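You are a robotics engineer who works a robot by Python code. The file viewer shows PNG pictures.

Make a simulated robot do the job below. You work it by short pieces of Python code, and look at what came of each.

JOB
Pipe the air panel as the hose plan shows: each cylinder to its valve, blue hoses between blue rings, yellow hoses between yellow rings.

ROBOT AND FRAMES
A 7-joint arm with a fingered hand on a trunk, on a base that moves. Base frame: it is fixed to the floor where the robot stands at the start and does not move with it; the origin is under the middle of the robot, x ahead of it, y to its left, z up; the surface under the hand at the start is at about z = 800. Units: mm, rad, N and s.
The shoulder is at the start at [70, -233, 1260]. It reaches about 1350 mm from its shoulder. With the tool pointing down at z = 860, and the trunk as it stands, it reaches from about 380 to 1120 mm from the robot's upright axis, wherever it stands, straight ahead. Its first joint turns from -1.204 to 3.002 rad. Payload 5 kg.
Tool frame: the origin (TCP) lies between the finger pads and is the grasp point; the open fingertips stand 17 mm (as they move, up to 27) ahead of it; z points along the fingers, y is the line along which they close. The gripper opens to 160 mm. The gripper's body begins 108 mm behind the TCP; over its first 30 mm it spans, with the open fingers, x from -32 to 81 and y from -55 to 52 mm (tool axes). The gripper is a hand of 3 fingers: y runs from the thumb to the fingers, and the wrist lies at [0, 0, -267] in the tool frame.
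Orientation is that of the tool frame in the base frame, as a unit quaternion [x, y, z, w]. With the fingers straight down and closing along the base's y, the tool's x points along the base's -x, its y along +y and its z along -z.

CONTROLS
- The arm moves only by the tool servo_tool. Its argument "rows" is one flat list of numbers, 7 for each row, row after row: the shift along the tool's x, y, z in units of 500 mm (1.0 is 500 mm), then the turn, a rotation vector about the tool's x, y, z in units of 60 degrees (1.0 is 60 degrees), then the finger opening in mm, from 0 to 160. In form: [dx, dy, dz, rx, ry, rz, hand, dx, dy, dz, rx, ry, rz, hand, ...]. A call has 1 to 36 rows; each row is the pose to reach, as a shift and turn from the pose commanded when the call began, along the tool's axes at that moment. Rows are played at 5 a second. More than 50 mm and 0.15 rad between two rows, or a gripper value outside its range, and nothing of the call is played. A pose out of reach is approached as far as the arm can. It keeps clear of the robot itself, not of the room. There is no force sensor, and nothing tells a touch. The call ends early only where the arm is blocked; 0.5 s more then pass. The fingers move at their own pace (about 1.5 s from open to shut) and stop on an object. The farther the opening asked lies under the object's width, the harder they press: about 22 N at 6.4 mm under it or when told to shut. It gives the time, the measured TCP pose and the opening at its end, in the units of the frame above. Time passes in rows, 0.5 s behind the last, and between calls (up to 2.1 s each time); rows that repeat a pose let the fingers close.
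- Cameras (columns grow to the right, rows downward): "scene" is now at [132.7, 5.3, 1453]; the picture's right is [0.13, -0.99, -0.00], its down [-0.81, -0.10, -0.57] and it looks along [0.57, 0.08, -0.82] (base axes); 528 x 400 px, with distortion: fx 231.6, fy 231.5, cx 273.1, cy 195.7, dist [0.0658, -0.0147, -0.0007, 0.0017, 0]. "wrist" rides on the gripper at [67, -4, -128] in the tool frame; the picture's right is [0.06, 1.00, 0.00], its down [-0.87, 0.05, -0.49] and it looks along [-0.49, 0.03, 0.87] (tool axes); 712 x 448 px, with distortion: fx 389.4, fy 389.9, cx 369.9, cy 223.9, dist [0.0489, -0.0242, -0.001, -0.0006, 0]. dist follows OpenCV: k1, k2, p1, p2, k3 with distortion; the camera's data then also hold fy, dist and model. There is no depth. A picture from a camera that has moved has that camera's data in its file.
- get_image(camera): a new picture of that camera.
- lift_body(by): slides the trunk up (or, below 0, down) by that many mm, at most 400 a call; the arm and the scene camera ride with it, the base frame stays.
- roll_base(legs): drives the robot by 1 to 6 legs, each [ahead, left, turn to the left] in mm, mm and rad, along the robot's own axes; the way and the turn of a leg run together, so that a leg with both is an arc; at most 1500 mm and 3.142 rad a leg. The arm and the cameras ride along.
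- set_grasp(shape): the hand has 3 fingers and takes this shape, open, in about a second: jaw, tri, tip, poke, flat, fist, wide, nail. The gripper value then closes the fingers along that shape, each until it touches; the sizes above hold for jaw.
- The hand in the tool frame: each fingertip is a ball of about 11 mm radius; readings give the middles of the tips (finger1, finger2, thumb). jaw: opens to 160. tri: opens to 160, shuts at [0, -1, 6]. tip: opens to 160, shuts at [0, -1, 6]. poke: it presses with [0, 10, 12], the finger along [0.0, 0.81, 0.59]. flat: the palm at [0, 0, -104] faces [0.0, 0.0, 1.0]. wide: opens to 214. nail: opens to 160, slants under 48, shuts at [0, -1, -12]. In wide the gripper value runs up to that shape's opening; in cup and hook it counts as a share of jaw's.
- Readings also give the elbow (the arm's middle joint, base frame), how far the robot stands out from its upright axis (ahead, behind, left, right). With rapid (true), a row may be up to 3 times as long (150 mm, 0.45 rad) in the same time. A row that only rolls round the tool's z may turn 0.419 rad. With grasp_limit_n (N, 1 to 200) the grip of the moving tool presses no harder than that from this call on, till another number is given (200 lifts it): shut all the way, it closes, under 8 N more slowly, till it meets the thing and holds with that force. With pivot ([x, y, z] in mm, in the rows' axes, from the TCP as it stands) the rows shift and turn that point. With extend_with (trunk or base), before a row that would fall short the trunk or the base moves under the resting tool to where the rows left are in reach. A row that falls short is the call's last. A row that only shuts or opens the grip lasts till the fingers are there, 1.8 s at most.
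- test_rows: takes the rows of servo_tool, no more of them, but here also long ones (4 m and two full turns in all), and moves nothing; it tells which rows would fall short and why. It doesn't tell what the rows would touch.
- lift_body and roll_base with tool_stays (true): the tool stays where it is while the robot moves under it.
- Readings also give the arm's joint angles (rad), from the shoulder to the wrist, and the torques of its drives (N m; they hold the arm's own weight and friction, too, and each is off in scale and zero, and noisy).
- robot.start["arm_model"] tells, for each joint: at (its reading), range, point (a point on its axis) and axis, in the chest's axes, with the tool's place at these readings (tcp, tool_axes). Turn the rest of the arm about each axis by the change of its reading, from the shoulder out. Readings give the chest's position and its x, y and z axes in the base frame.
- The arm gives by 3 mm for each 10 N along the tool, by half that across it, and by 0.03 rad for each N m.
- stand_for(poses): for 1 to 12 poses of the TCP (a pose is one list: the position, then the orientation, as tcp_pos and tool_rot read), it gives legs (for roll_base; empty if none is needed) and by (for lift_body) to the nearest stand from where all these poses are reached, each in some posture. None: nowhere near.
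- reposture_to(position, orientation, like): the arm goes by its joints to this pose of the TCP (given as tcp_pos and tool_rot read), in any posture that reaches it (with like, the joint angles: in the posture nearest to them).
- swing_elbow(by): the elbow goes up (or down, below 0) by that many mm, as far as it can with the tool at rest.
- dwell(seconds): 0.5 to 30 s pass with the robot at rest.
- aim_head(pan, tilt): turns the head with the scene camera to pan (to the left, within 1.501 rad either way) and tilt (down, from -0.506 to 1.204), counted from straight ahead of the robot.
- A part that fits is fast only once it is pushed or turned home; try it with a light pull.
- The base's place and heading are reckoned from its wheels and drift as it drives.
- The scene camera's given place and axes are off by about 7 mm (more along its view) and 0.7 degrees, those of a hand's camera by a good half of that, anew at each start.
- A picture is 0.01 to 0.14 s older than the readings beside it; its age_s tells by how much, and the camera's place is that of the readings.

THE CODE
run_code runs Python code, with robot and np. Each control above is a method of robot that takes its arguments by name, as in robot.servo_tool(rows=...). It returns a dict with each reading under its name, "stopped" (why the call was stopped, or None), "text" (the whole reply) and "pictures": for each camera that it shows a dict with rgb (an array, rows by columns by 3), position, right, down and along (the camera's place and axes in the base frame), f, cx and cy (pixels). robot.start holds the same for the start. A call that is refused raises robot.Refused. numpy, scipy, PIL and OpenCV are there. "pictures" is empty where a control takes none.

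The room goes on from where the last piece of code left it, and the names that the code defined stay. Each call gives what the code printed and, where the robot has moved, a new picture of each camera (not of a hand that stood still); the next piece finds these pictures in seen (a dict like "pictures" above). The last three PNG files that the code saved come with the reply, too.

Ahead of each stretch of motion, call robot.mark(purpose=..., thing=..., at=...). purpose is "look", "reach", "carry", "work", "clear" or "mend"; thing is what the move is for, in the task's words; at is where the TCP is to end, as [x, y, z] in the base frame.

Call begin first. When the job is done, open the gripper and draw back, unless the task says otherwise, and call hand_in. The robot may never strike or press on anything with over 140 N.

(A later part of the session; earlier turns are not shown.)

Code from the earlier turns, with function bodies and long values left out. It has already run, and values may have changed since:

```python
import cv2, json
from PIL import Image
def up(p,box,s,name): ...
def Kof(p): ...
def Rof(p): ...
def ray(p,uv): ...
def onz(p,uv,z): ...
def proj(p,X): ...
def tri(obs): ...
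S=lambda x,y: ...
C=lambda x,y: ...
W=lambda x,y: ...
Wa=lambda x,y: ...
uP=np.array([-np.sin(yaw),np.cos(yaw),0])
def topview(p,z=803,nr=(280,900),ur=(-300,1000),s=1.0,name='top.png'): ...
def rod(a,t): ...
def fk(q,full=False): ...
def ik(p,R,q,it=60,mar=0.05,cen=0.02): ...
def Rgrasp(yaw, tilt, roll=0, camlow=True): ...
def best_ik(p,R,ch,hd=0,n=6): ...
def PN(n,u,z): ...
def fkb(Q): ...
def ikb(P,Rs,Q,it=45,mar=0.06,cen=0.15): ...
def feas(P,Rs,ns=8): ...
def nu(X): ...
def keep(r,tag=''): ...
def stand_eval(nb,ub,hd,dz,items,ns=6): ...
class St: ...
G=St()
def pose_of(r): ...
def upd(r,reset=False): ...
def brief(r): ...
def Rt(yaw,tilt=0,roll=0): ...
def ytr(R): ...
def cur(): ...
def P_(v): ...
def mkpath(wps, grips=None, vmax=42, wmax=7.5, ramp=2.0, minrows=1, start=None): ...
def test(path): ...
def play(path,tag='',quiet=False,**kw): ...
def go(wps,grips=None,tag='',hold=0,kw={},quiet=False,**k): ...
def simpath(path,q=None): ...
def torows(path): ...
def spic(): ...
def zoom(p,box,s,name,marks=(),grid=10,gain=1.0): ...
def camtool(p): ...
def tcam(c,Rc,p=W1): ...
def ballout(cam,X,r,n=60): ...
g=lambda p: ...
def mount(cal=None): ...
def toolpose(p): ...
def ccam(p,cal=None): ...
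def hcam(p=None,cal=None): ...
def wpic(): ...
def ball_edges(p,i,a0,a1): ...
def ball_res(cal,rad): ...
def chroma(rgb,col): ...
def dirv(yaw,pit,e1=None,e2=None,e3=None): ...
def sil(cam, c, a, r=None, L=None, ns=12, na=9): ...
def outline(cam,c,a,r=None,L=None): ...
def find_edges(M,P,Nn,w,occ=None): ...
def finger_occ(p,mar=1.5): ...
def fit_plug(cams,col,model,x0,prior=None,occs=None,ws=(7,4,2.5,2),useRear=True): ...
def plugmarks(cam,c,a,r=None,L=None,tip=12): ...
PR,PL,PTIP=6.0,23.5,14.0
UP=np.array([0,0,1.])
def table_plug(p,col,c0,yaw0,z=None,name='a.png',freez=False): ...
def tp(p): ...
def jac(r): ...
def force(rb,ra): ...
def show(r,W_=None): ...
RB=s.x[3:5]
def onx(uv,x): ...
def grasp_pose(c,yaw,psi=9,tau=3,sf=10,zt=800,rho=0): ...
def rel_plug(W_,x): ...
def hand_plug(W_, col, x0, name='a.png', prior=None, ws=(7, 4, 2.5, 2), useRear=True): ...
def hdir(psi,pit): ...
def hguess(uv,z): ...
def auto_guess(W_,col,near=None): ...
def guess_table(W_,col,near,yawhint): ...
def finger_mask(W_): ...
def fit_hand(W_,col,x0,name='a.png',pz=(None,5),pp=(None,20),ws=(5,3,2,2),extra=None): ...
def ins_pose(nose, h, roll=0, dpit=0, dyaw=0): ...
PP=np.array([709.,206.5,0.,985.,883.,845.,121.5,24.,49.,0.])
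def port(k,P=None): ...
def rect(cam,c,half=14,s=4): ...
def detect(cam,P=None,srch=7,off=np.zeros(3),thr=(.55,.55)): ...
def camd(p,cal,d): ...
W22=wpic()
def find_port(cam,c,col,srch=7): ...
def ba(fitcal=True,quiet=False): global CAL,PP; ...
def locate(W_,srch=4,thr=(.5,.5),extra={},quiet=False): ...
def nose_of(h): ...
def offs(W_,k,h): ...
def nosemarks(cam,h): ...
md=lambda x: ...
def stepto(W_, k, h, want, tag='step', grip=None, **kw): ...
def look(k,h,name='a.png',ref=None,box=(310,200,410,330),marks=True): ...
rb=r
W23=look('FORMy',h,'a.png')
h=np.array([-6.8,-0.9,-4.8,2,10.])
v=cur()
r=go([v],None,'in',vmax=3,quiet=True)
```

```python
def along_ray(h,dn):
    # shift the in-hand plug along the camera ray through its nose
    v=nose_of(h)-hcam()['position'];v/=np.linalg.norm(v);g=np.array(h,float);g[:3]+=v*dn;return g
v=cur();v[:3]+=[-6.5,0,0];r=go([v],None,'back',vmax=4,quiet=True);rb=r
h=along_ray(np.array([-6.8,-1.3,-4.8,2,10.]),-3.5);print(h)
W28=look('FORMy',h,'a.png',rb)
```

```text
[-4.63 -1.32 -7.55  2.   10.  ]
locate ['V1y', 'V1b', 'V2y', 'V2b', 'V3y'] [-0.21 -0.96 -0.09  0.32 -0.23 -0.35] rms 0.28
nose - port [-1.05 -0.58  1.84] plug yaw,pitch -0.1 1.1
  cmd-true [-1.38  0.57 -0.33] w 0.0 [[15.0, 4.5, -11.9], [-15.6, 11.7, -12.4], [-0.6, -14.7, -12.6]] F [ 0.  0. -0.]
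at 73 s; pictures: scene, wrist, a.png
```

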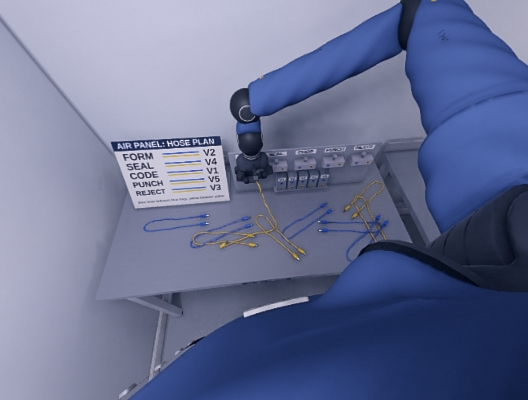

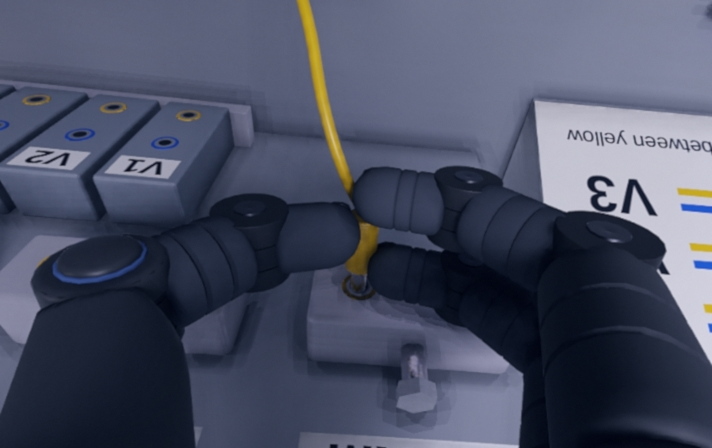

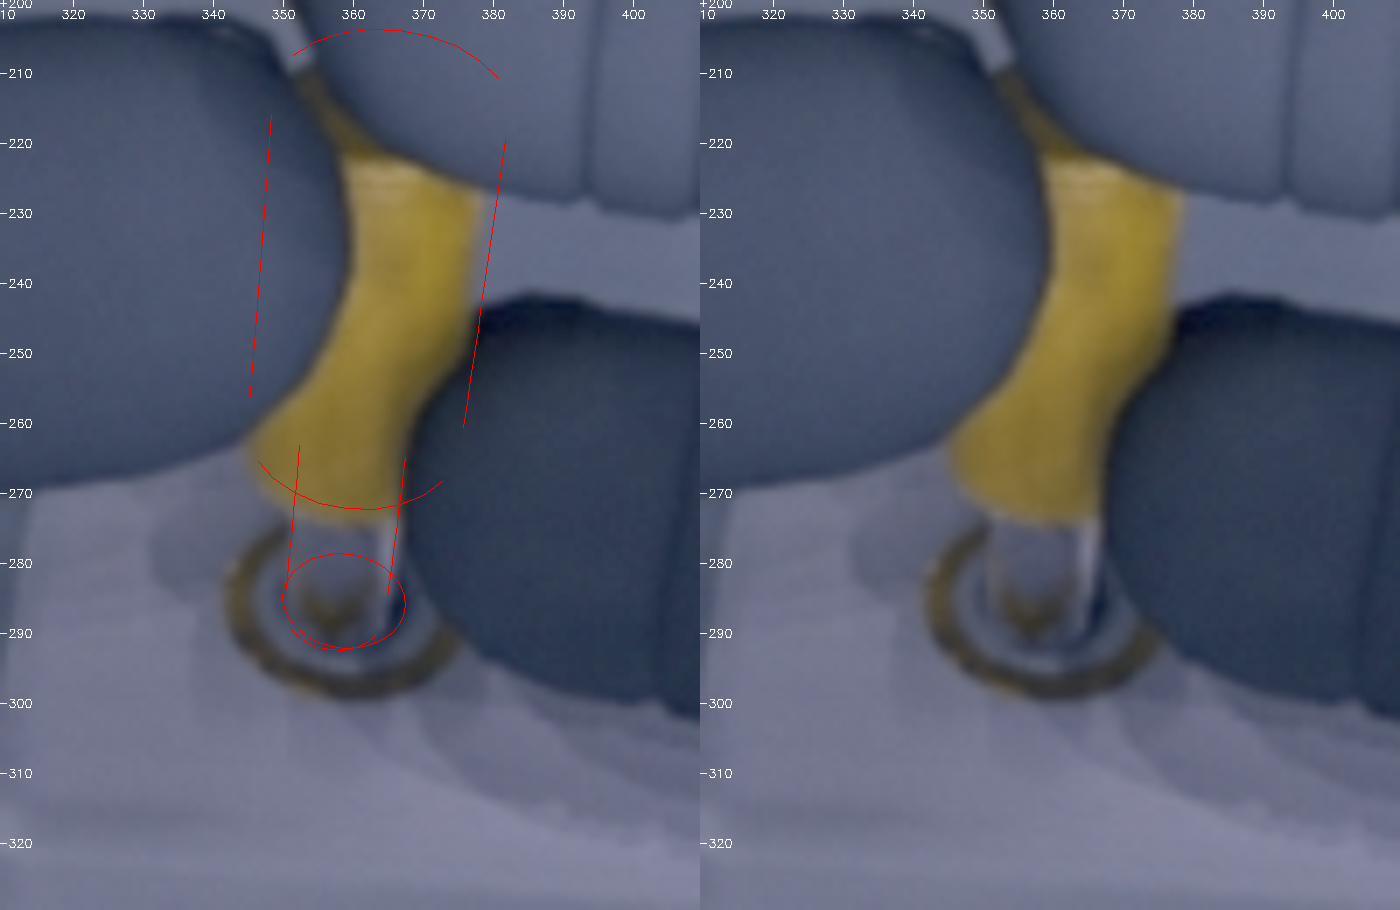

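```python
h=along_ray(np.array([-7.6,-1.5,-4.8,2,10.5]),-2.5);print(h);offs(W28,'FORMy',h)
v=cur();v[:3]+=[-3.5,0.3,-1.0];r=go([v],None,'back',vmax=4,quiet=True);rb=r
W29=look('FORMy',h,'a.png',rb)
```

```text
[-6.05 -1.51 -6.76  2.   10.5 ]
nose - port [ 0.5 -0.7  1.1] plug yaw,pitch -0.1 0.6
locate ['V1y', 'V1b', 'V2y', 'V2b', 'V3y'] [ 0.25 -0.    0.2   0.3  -0.1  -0.27] rms 0.16
nose - port [-3.27 -0.45  0.09] plug yaw,pitch -0.1 0.6
  cmd-true [-1.11  0.59 -0.29] w 0.0 [[15.0, 4.5, -11.9], [-15.6, 11.7, -12.4], [-0.6, -14.7, -12.6]] F [ 0.  0. -0.]
at 73 s; pictures: scene, wrist, a.png
```

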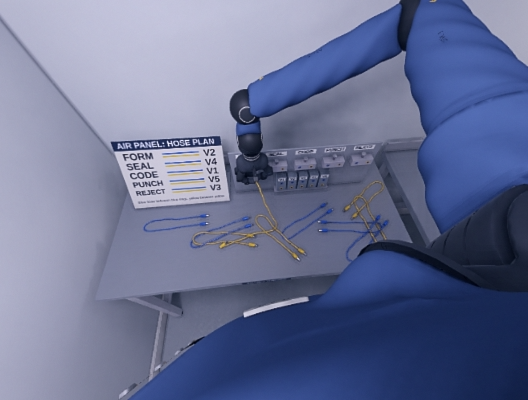

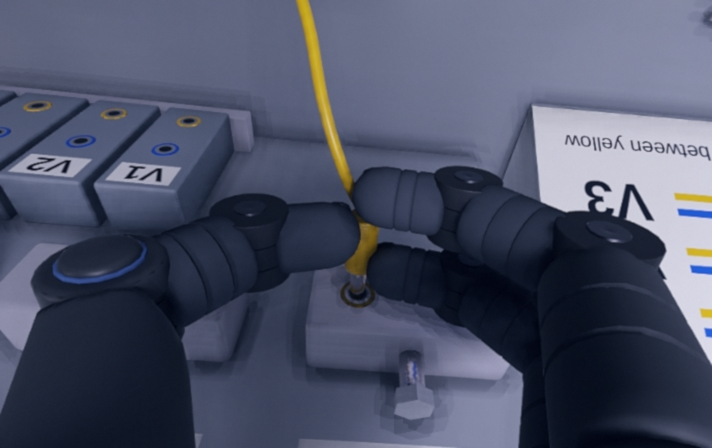

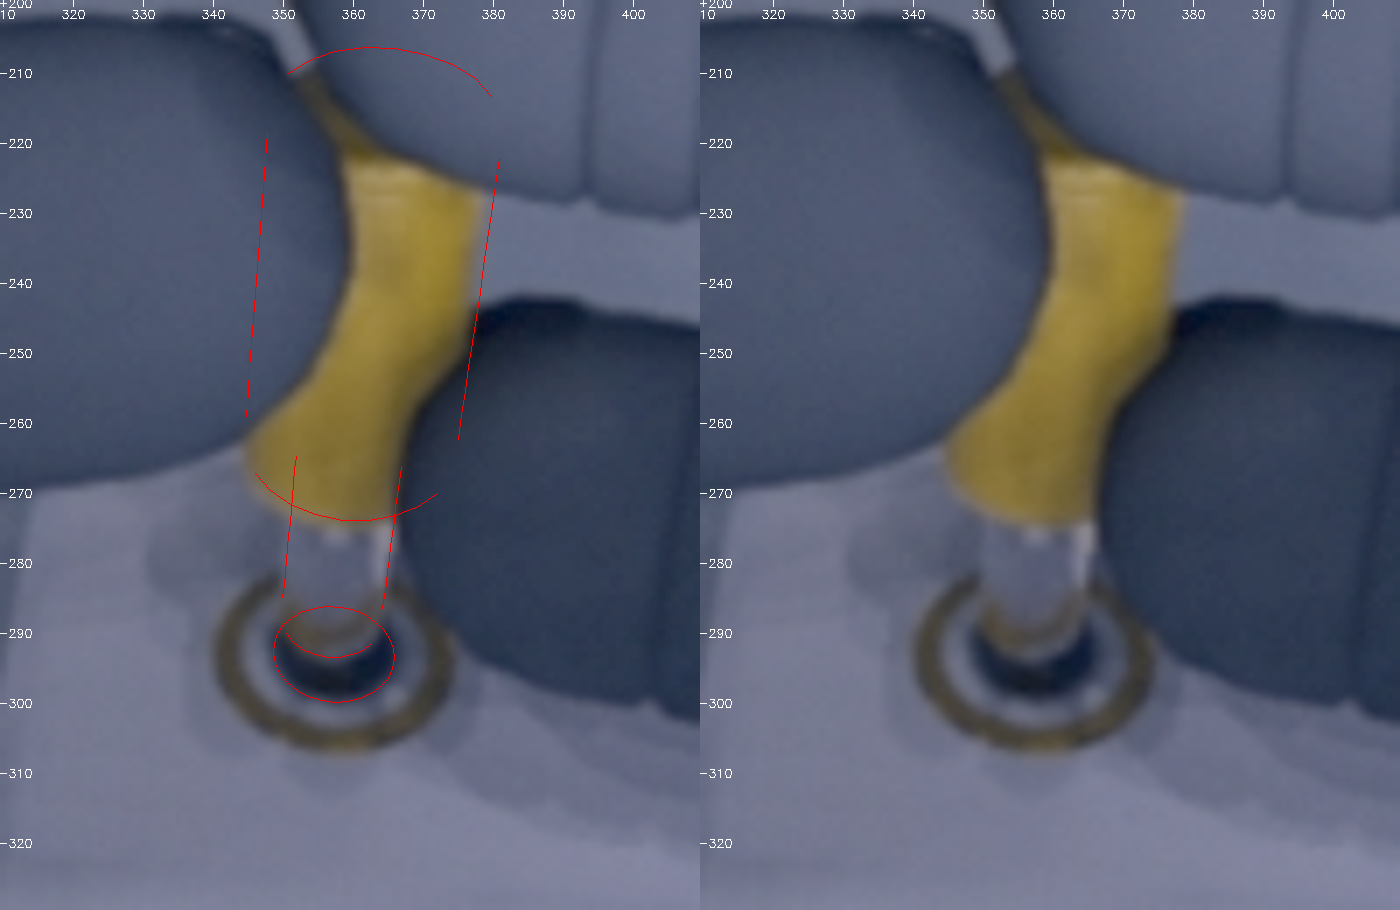

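```python
v=cur();v[:3]+=[4.0,0.4,1.1];r=go([v],None,'in',vmax=3,quiet=True);rb=r;W30=look('FORMy',h,'a.png',rb)
v=cur();v[:3]+=[4.0,0,0];r=go([v],None,'in',vmax=3,quiet=True);W31=look('FORMy',h,'b.png',rb)
```

```text
locate ['V1y', 'V1b', 'V2y', 'V2b', 'V3y'] [-0.87  0.4  -0.04  0.56  0.53 -1.24] rms 0.38
nose - port [0.3  0.1  0.91] plug yaw,pitch -0.1 0.6
  cmd-true [-0.68  0.46 -0.02] w 0.0 [[15.0, 4.5, -11.9], [-15.6, 11.7, -12.4], [-0.6, -14.7, -12.6]] F [ 0.  0. -0.]
locate ['V1y', 'V1b', 'V2y', 'V2b', 'V3y'] [-0.07  0.13  0.95  0.91 -0.1  -1.33] rms 0.47
nose - port [1.72 0.01 0.34] plug yaw,pitch -0.1 0.6
  cmd-true [1.9  0.57 0.56] w 0.0 [[15.0, 4.5, -11.9], [-15.6, 11.7, -12.4], [-0.6, -14.7, -12.6]] F [-6.06  0.44 -1.32]
at 75 s; pictures: scene, wrist, a.png, b.png
```

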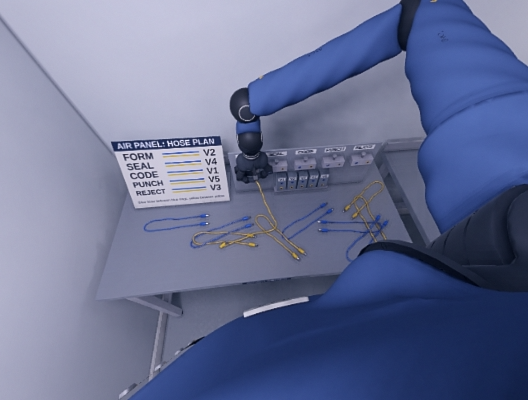

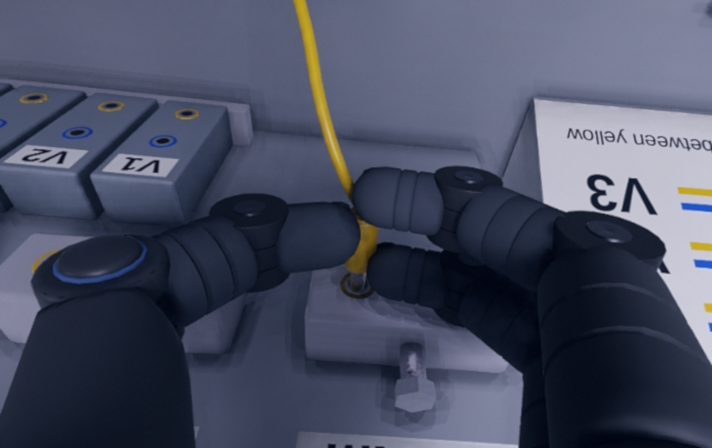

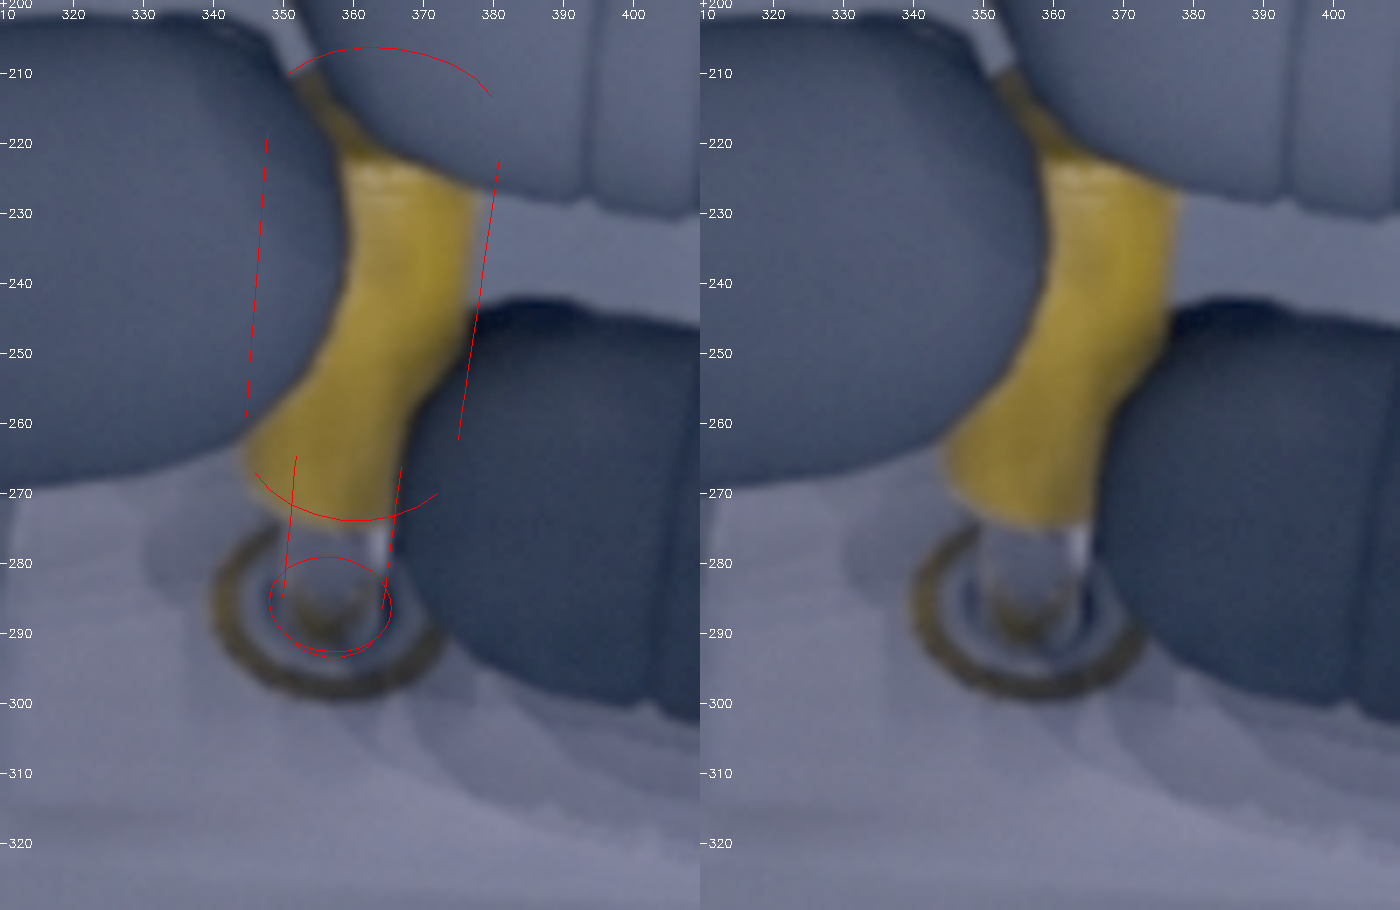

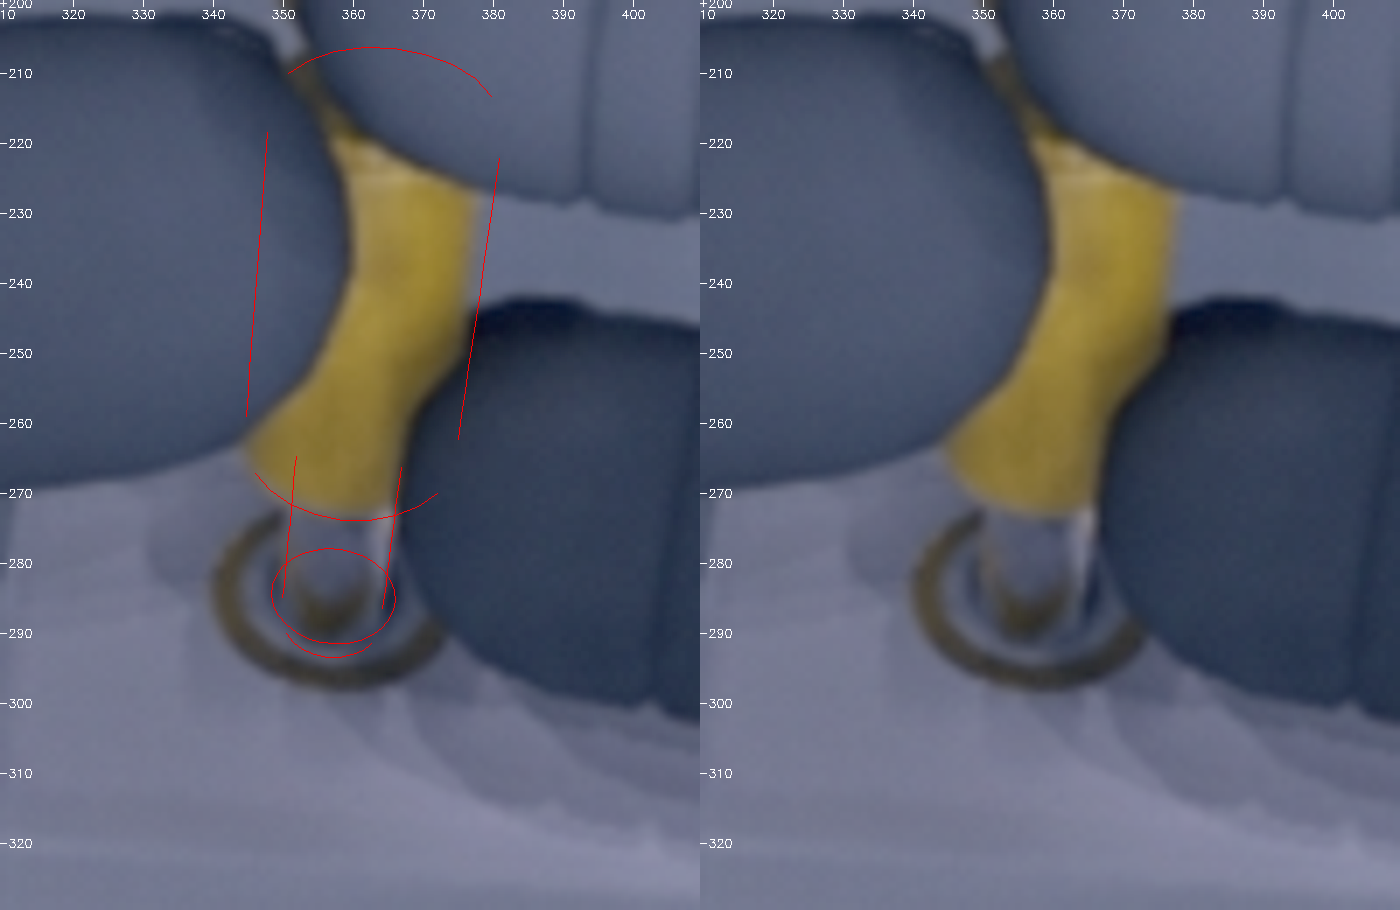

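```python
v=cur();a_=v+[-6.5,0,-0.3,0,0,0];b_=v+[-6.5,0,-1.1,0,0,0];c_=v+[0.5,0,-1.1,0,0,0]
r=play([np.r_[(v+a_)/2,0],np.r_[a_,0],np.r_[b_,0],np.r_[(2*b_+c_)/3,0],np.r_[(b_+2*c_)/3,0],np.r_[c_,0]],'retry',quiet=True);W32=look('FORMy',h,'a.png',rb)
```

```text
locate ['V1y', 'V1b', 'V2y', 'V2b', 'V3y'] [-0.36 -0.64  0.35 -0.25  0.16 -0.47] rms 0.23
nose - port [ 4.07  0.27 -0.19] plug yaw,pitch -0.1 0.6
  cmd-true [ 0.05  0.28 -0.02] w 0.0 [[15.0, 4.5, -11.9], [-15.6, 11.7, -12.4], [-0.6, -14.7, -12.6]] F [ 0.94  0.67 -1.01]
at 77 s; pictures: scene, wrist, a.png
```

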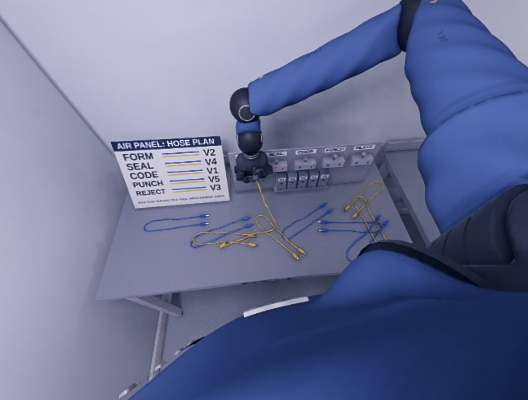

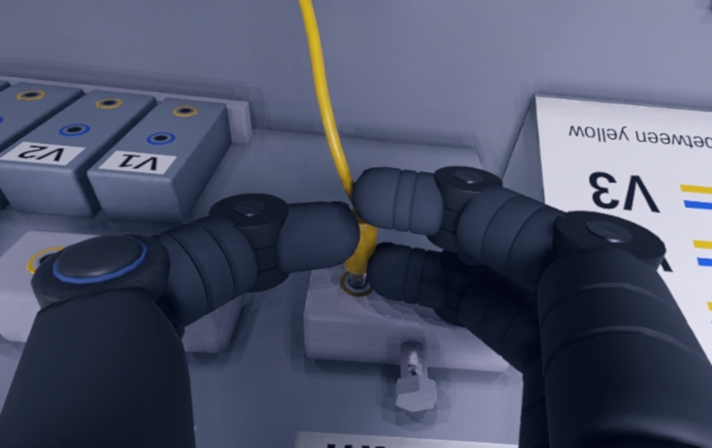

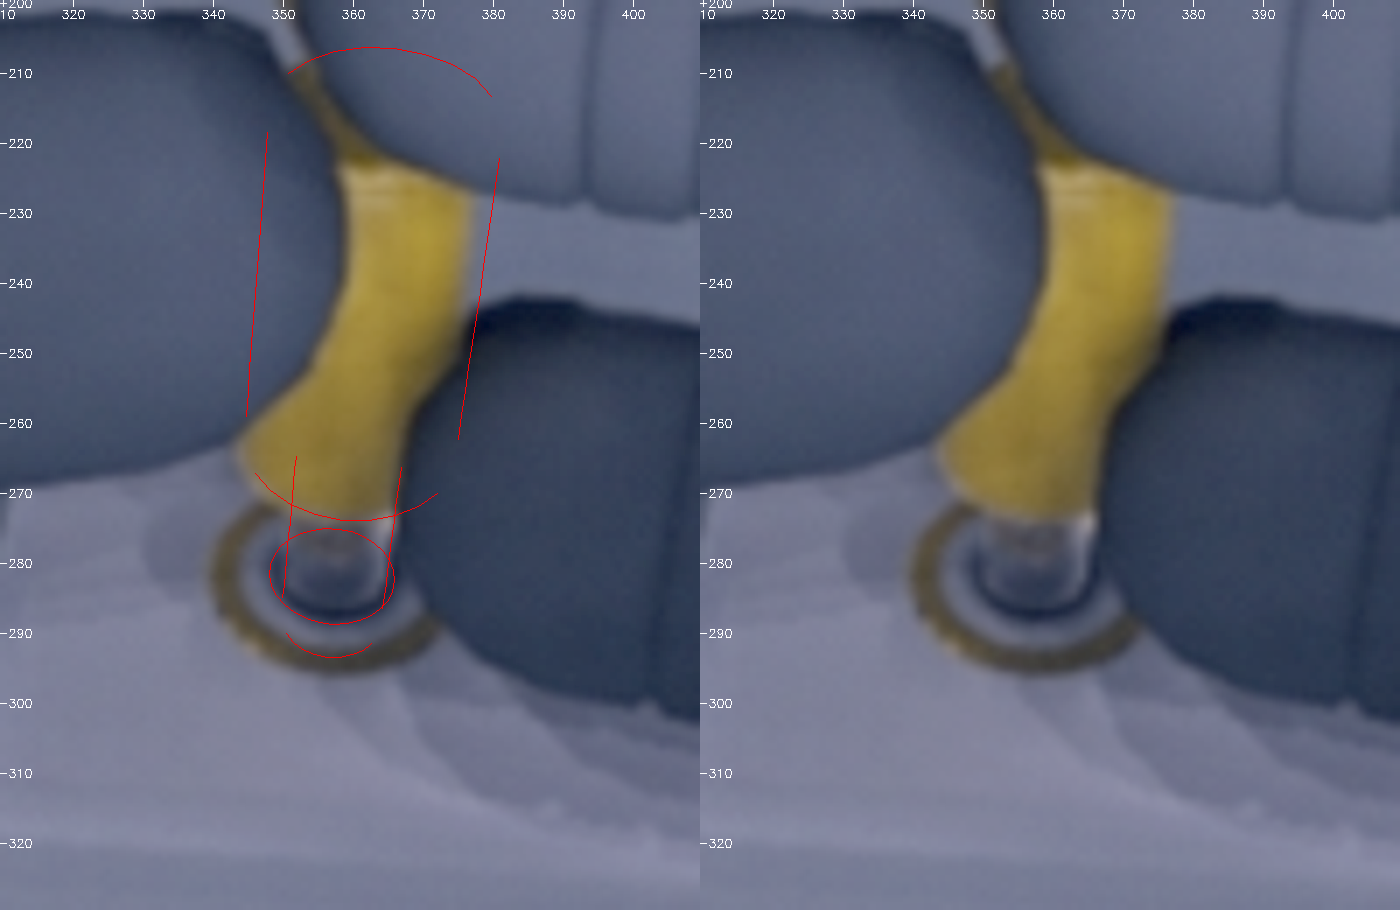

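```python
def fingergap(W_,k):
    t,R=W_['true'];print('  tips to face',[round(float(port(k)[0]-nu(t+R@T)[0]-RB[int(i==2)]),1) for i,T in enumerate(W_['tips'])])
rb=r;fingergap(W32,'FORMy')
v=cur();v[:3]+=[4.0,0,0];r=go([v],None,'in',vmax=3,quiet=True);W33=look('FORMy',h,'a.png',rb);fingergap(W33,'FORMy')
```

```text
tips to face [34.5, 4.9, 17.4]
locate ['V1y', 'V1b', 'V2y', 'V2b', 'V3y'] [ 0.05  1.25 -0.21  0.24  0.49 -0.19] rms 0.36
nose - port [ 7.42  0.87 -1.04] plug yaw,pitch -0.1 0.6
  cmd-true [ 0.69 -0.34  0.86] w 0.0 [[15.0, 4.5, -11.9], [-15.6, 11.7, -12.4], [-0.6, -14.7, -12.6]] F [-4.16 -2.64  3.81]
  tips to face [31.1, 1.6, 14.0]
at 78 s; pictures: scene, wrist, a.png
```

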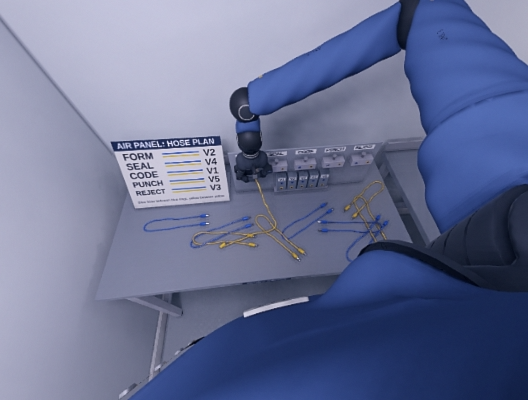

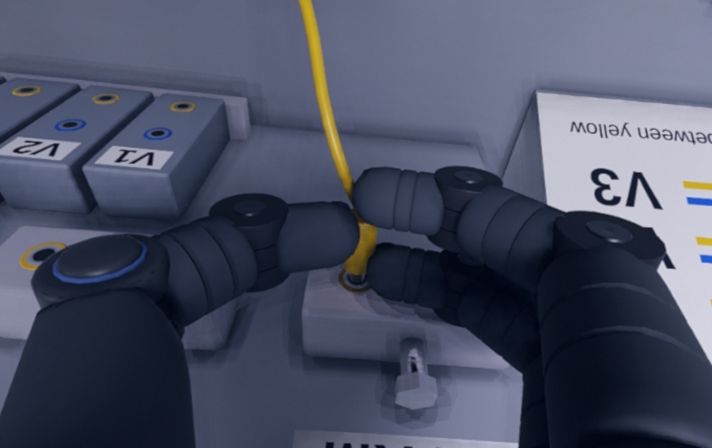

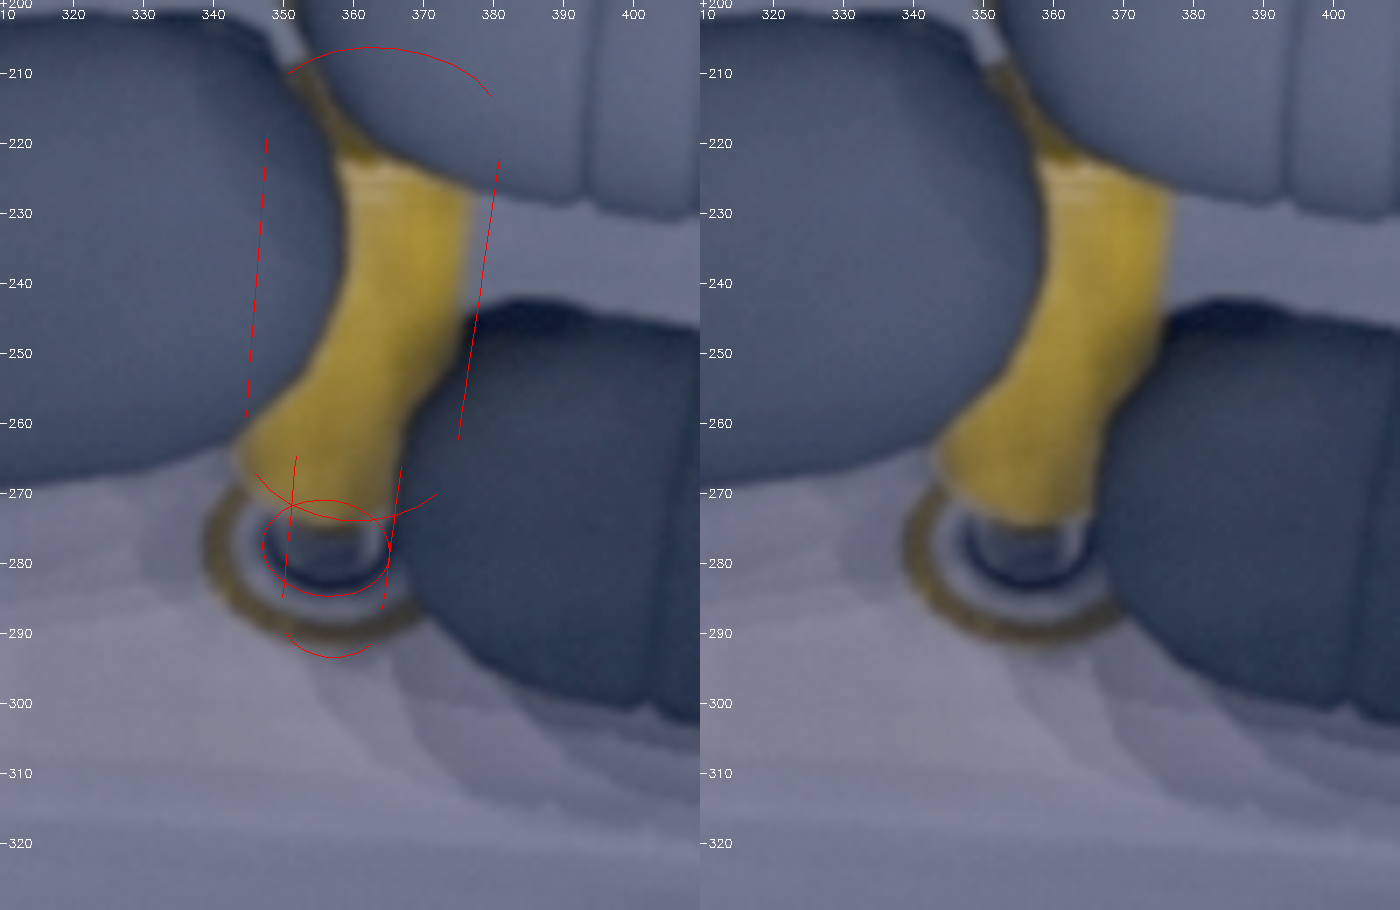

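```python
v=cur();v[:3]+=[2.2,-0.5,0.5];r=go([v],None,'in',vmax=3,quiet=True);W34=look('FORMy',h,'a.png',rb);fingergap(W34,'FORMy')
v=cur();v[0]-=1;r=go([v],[13],'ease open',quiet=True,hold=1);W35=look('FORMy',h,'b.png',rb,box=(310,170,410,310))
```

```text
locate ['SEALy', 'V1y', 'V1b', 'V2y', 'V2b', 'V3y'] [-0.16  0.65 -0.76  0.41  2.17 -0.66] rms 0.49
nose - port [ 8.61  0.27 -0.45] plug yaw,pitch -0.0 0.6
  cmd-true [ 1.71 -0.19  0.73] w 0.0 [[15.0, 4.5, -11.9], [-15.6, 11.7, -12.4], [-0.6, -14.7, -12.6]] F [-9.2   0.47  3.54]
  tips to face [29.9, 0.4, 12.8]
locate ['V1y', 'V1b', 'V2y', 'V2b', 'V3y'] [-0.3  -1.    0.78  0.08 -0.15 -0.26] rms 0.37
nose - port [10.21 -0.59 -1.04] plug yaw,pitch -0.1 0.6
  cmd-true [-0.9   0.63  1.34] w 11.8 [[15.2, 18.1, -11.4], [-14.3, 16.5, -11.9], [-0.5, -17.3, -12.7]] F [ 0.08 -2.26  2.73]
at 80 s; pictures: scene, wrist, a.png, b.png
```

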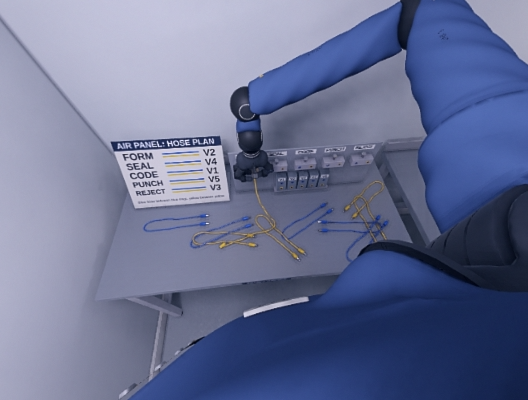

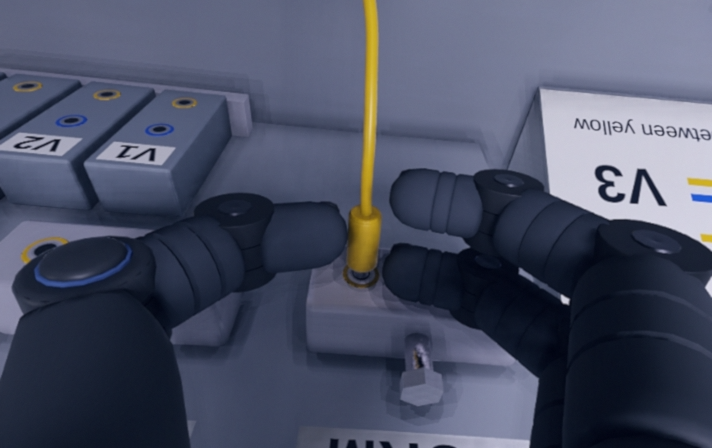

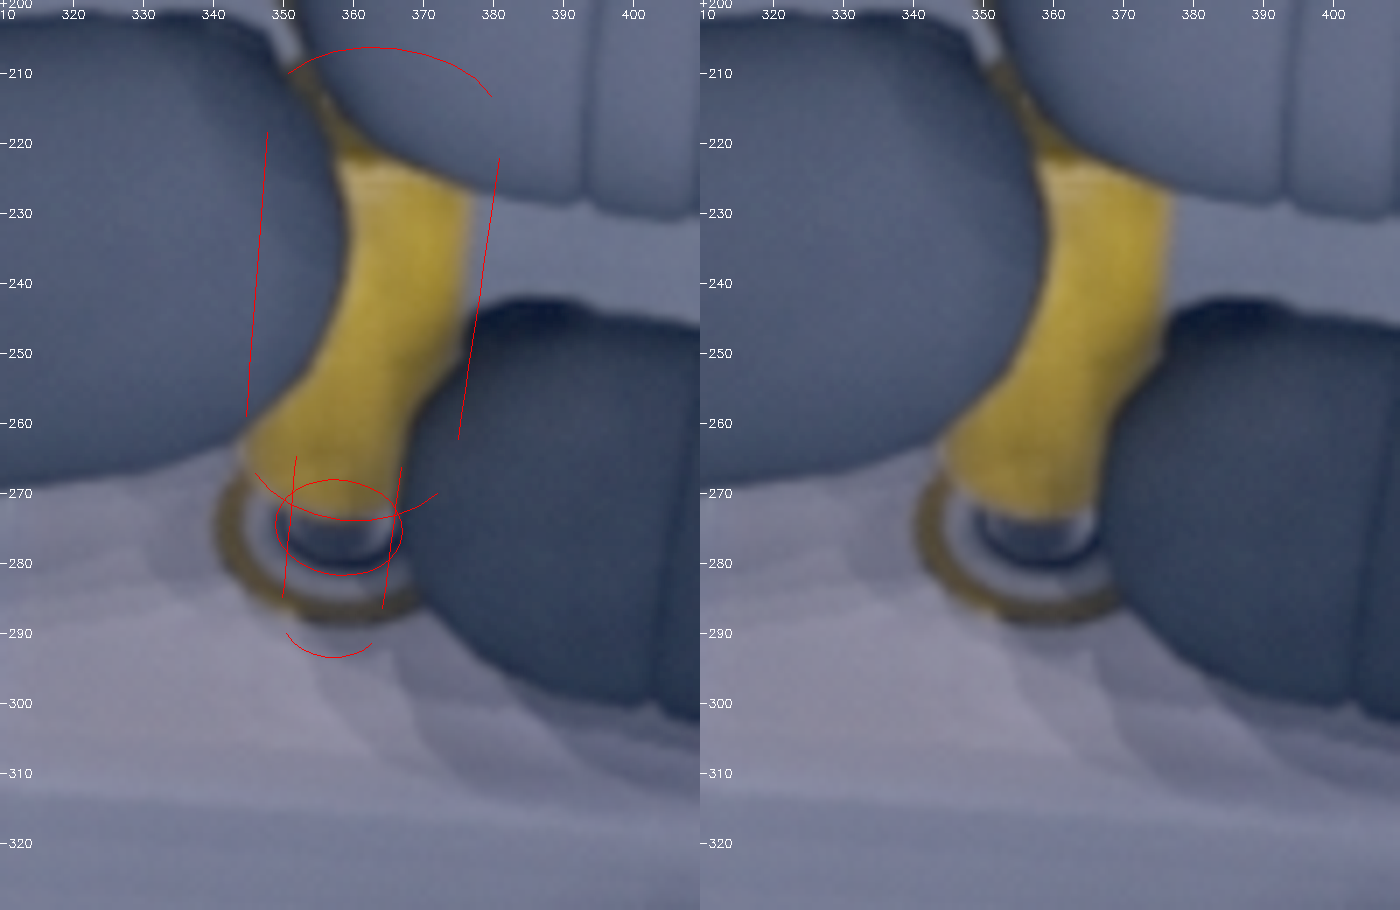

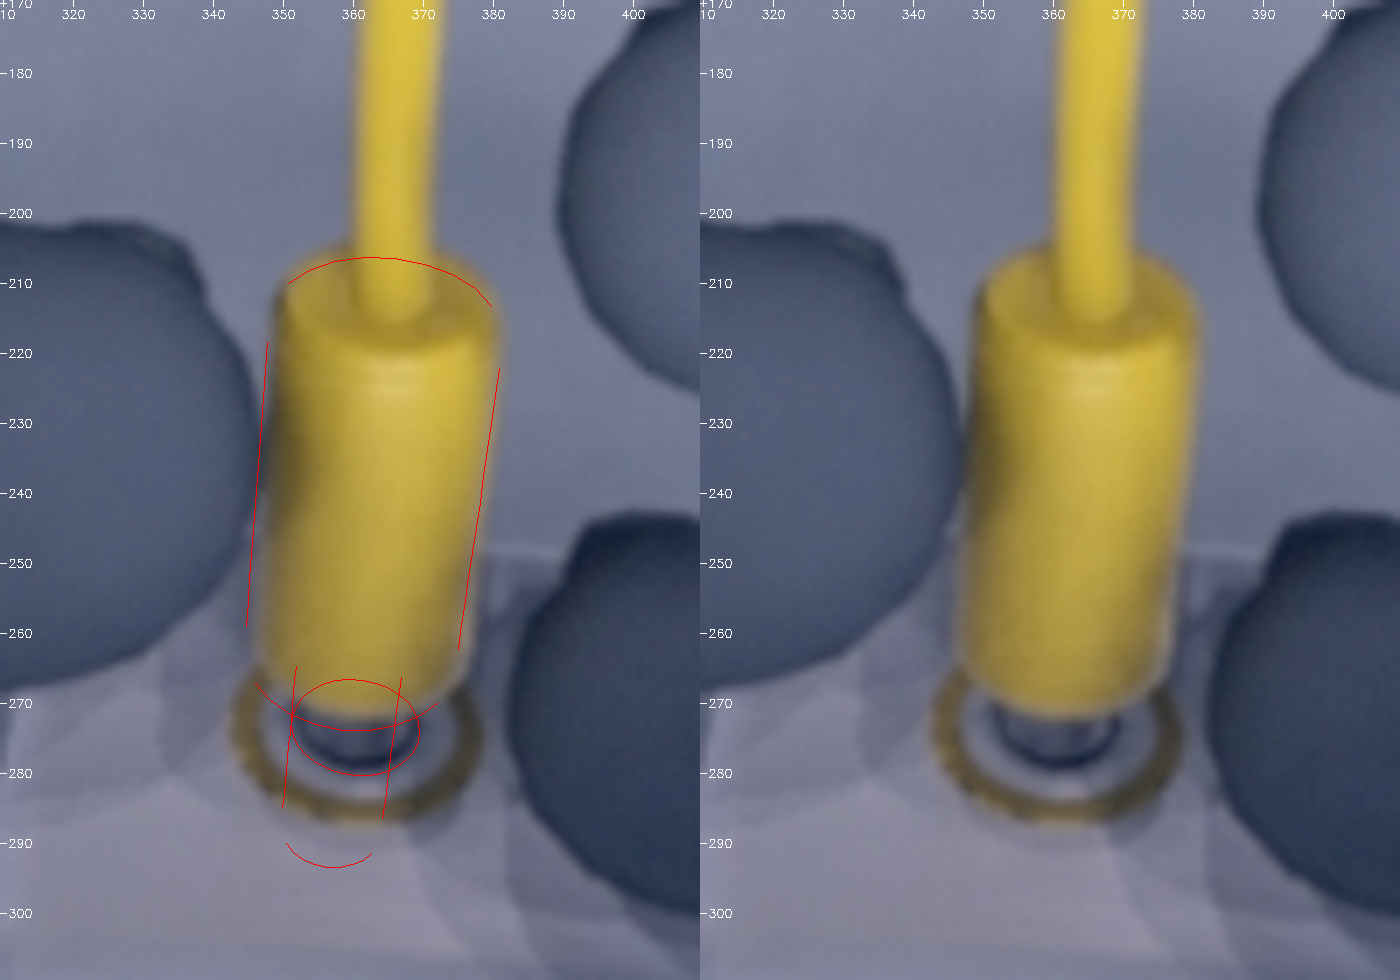

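```python
def port_plug(W_,k,g0,name='a.png',occ=True):
    # gap between the sleeve and the face of a plug that sits in port k
    cam=W_['cam'];pt=PN(*port(k))
    def md(x):
        a=dirv(PP[2]+x[1],x[2]);return pt-a*(x[0]+PL/2)+x[3]*uP+x[4]*UP,a
    FM=cv2.dilate(finger_mask(W_).astype(np.uint8),np.ones((5,5),np.uint8))>0
    oc=lambda E:FM[np.clip(np.round(E[:,1]).astype(int),0,447),np.clip(np.round(E[:,0]).astype(int),0,711)]
    x=fit_plug([cam],k[-1],md,[g0,0,0,0,0],lambda x:np.r_[x[1:3]/3,x[3:]/.25],[oc],ws=(5,3,2))
    print(k,'gap',x,'rms',round(np.std(G.fit.fun),2),'n',G.edges[0][2].sum())
    if name:
        q=proj(cam,md(x)[0]);zoom(W_,(q[0]-60,q[1]-60,q[0]+60,q[1]+60),7,name,plugmarks(cam,*md(x),tip=x[0])+list(G.edges[0][0][G.edges[0][2]]),gain=1.5)
    return x
g=port_plug(W35,'FORMy',6,'c.png')
print(fit_hand(W35,'y',h,None))
def tips_rel(W_,k):
    t,R=W_['true'];o=np.array([nu(t+R@T)-port(k) for T in W_['tips']]);print('  tips rel port',o.round(1).tolist());return o
o=tips_rel(W35,'FORMy')
v=cur();v[0]+=-(g[0]+PL+10.5)-o[2,0]-1;v[2]+=1-o[2,2];v[1]+=-(o[2,1]+o[1,1])/2;print(v-cur())
r=go([v],[13],'slide back',quiet=True,vmax=8)
r=go([v],[0],'regrip',quiet=True,hold=2,kw=dict(grasp_limit_n=5));rb=r;W36=wpic();locate(W36);tips_rel(W36,'FORMy')
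zoom(W36,(290,170,430,330),6,'a.png',gain=1.5);
```

```text
FORMy gap [ 8.4   2.05 -4.85  0.06 -0.12] rms 0.66 n 19
in hand [-4.66 -1.29 -7.87  0.   14.4 ] sd [1.08 0.11 1.81 0.44 2.13] rms 0.52 n 34 0 nose [-30.57  -1.29  -1.22]
[-4.66 -1.29 -7.87  0.   14.4 ]
  tips rel port [[-39.2, 17.7, -1.0], [-10.3, 17.5, 5.2], [-22.4, -16.9, 3.6]]
[-21.02  -0.26  -2.57   0.     0.     0.  ]
locate ['V1y', 'V1b', 'V2y', 'V2b', 'V3y'] [-0.13  0.01  0.99  0.01 -0.06 -0.61] rms 0.3
  tips rel port [[-59.8, 4.8, -3.6], [-31.2, 13.4, 2.3], [-44.6, -8.4, 1.5]]
at 83 s; pictures: scene, wrist, c.png, a.png
```

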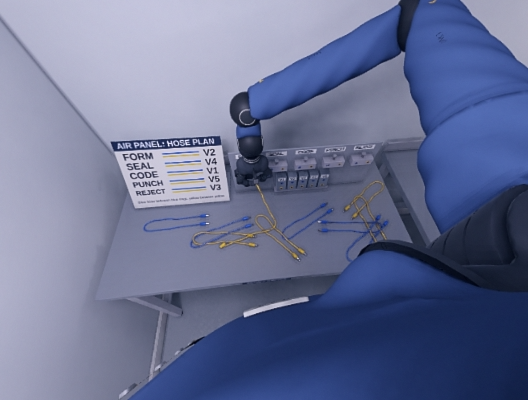

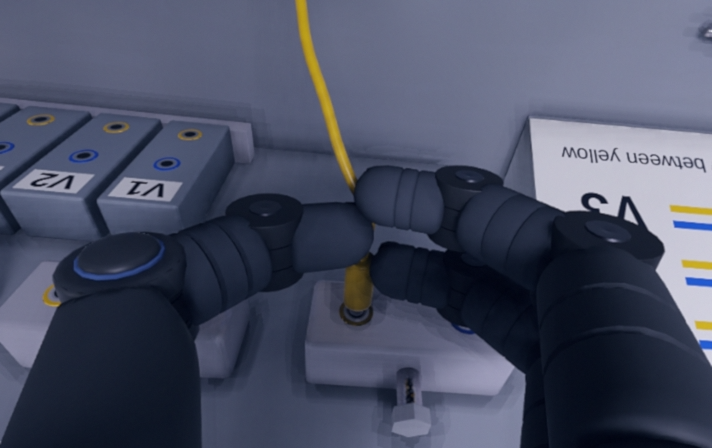

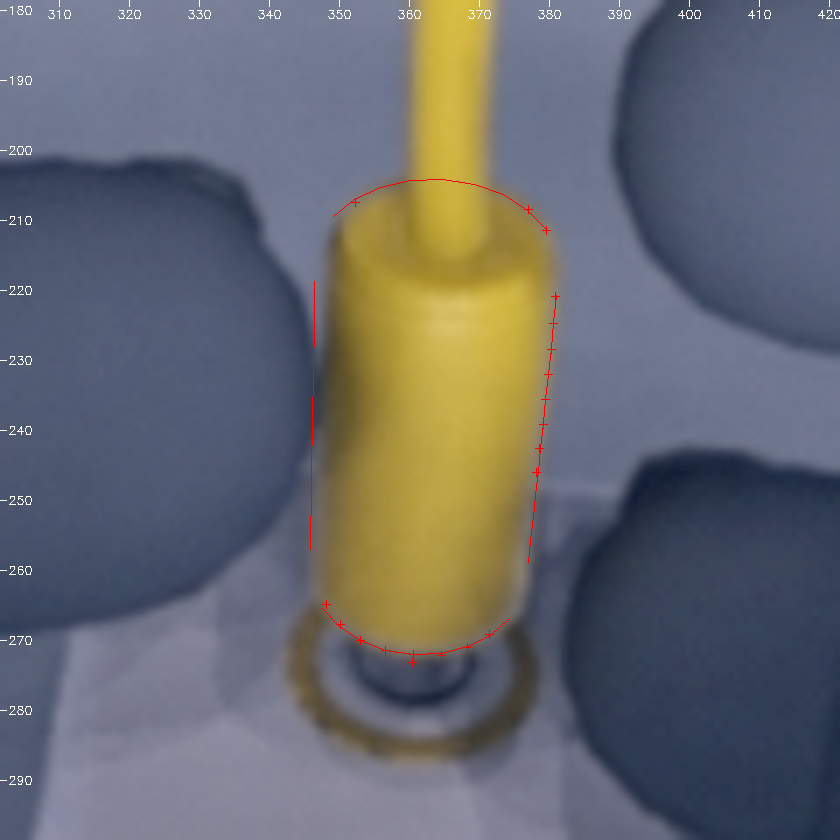

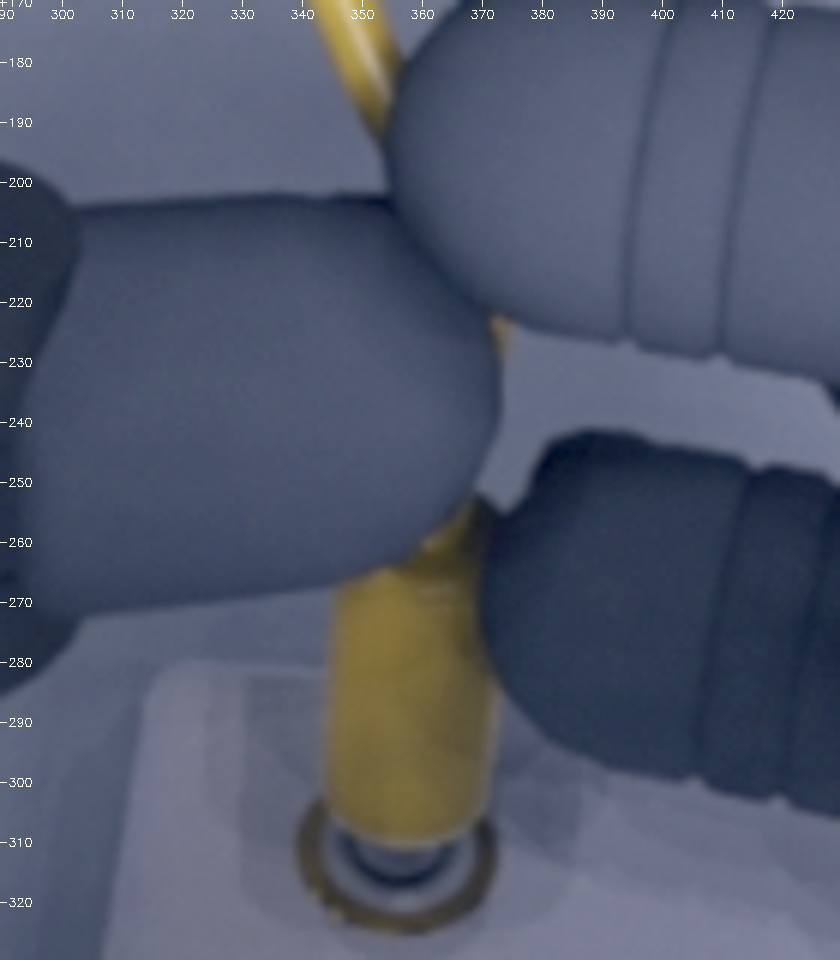

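```python
ims=[]
for k_ in range(2):
    v=cur();v[0]+=6;r=go([v],None,'push',vmax=3,quiet=True);Wt=wpic();locate(Wt,quiet=True);tips_rel(Wt,'FORMy')
    print('cmd-true',cur()[:3]-nu(Wt['true'][0]),'F',force(r,rb));ims.append(zoom(Wt,(310,190,410,330),7,None,gain=1.5))
Image.fromarray(np.hstack(ims)).save('a.png')
```

```text
tips rel port [[-56.6, 5.5, -4.0], [-28.5, 13.0, 3.9], [-41.4, -7.7, 1.2]]
cmd-true [ 2.73 -0.26  0.92] F [-8.93  0.79  0.42]
  tips rel port [[-53.0, 7.2, -2.8], [-23.1, 12.0, 4.4], [-36.7, -7.4, 1.7]]
cmd-true [ 4.23 -0.97  0.76] F [-14.65   0.39  -1.56]
at 85 s; pictures: scene, wrist, a.png
```

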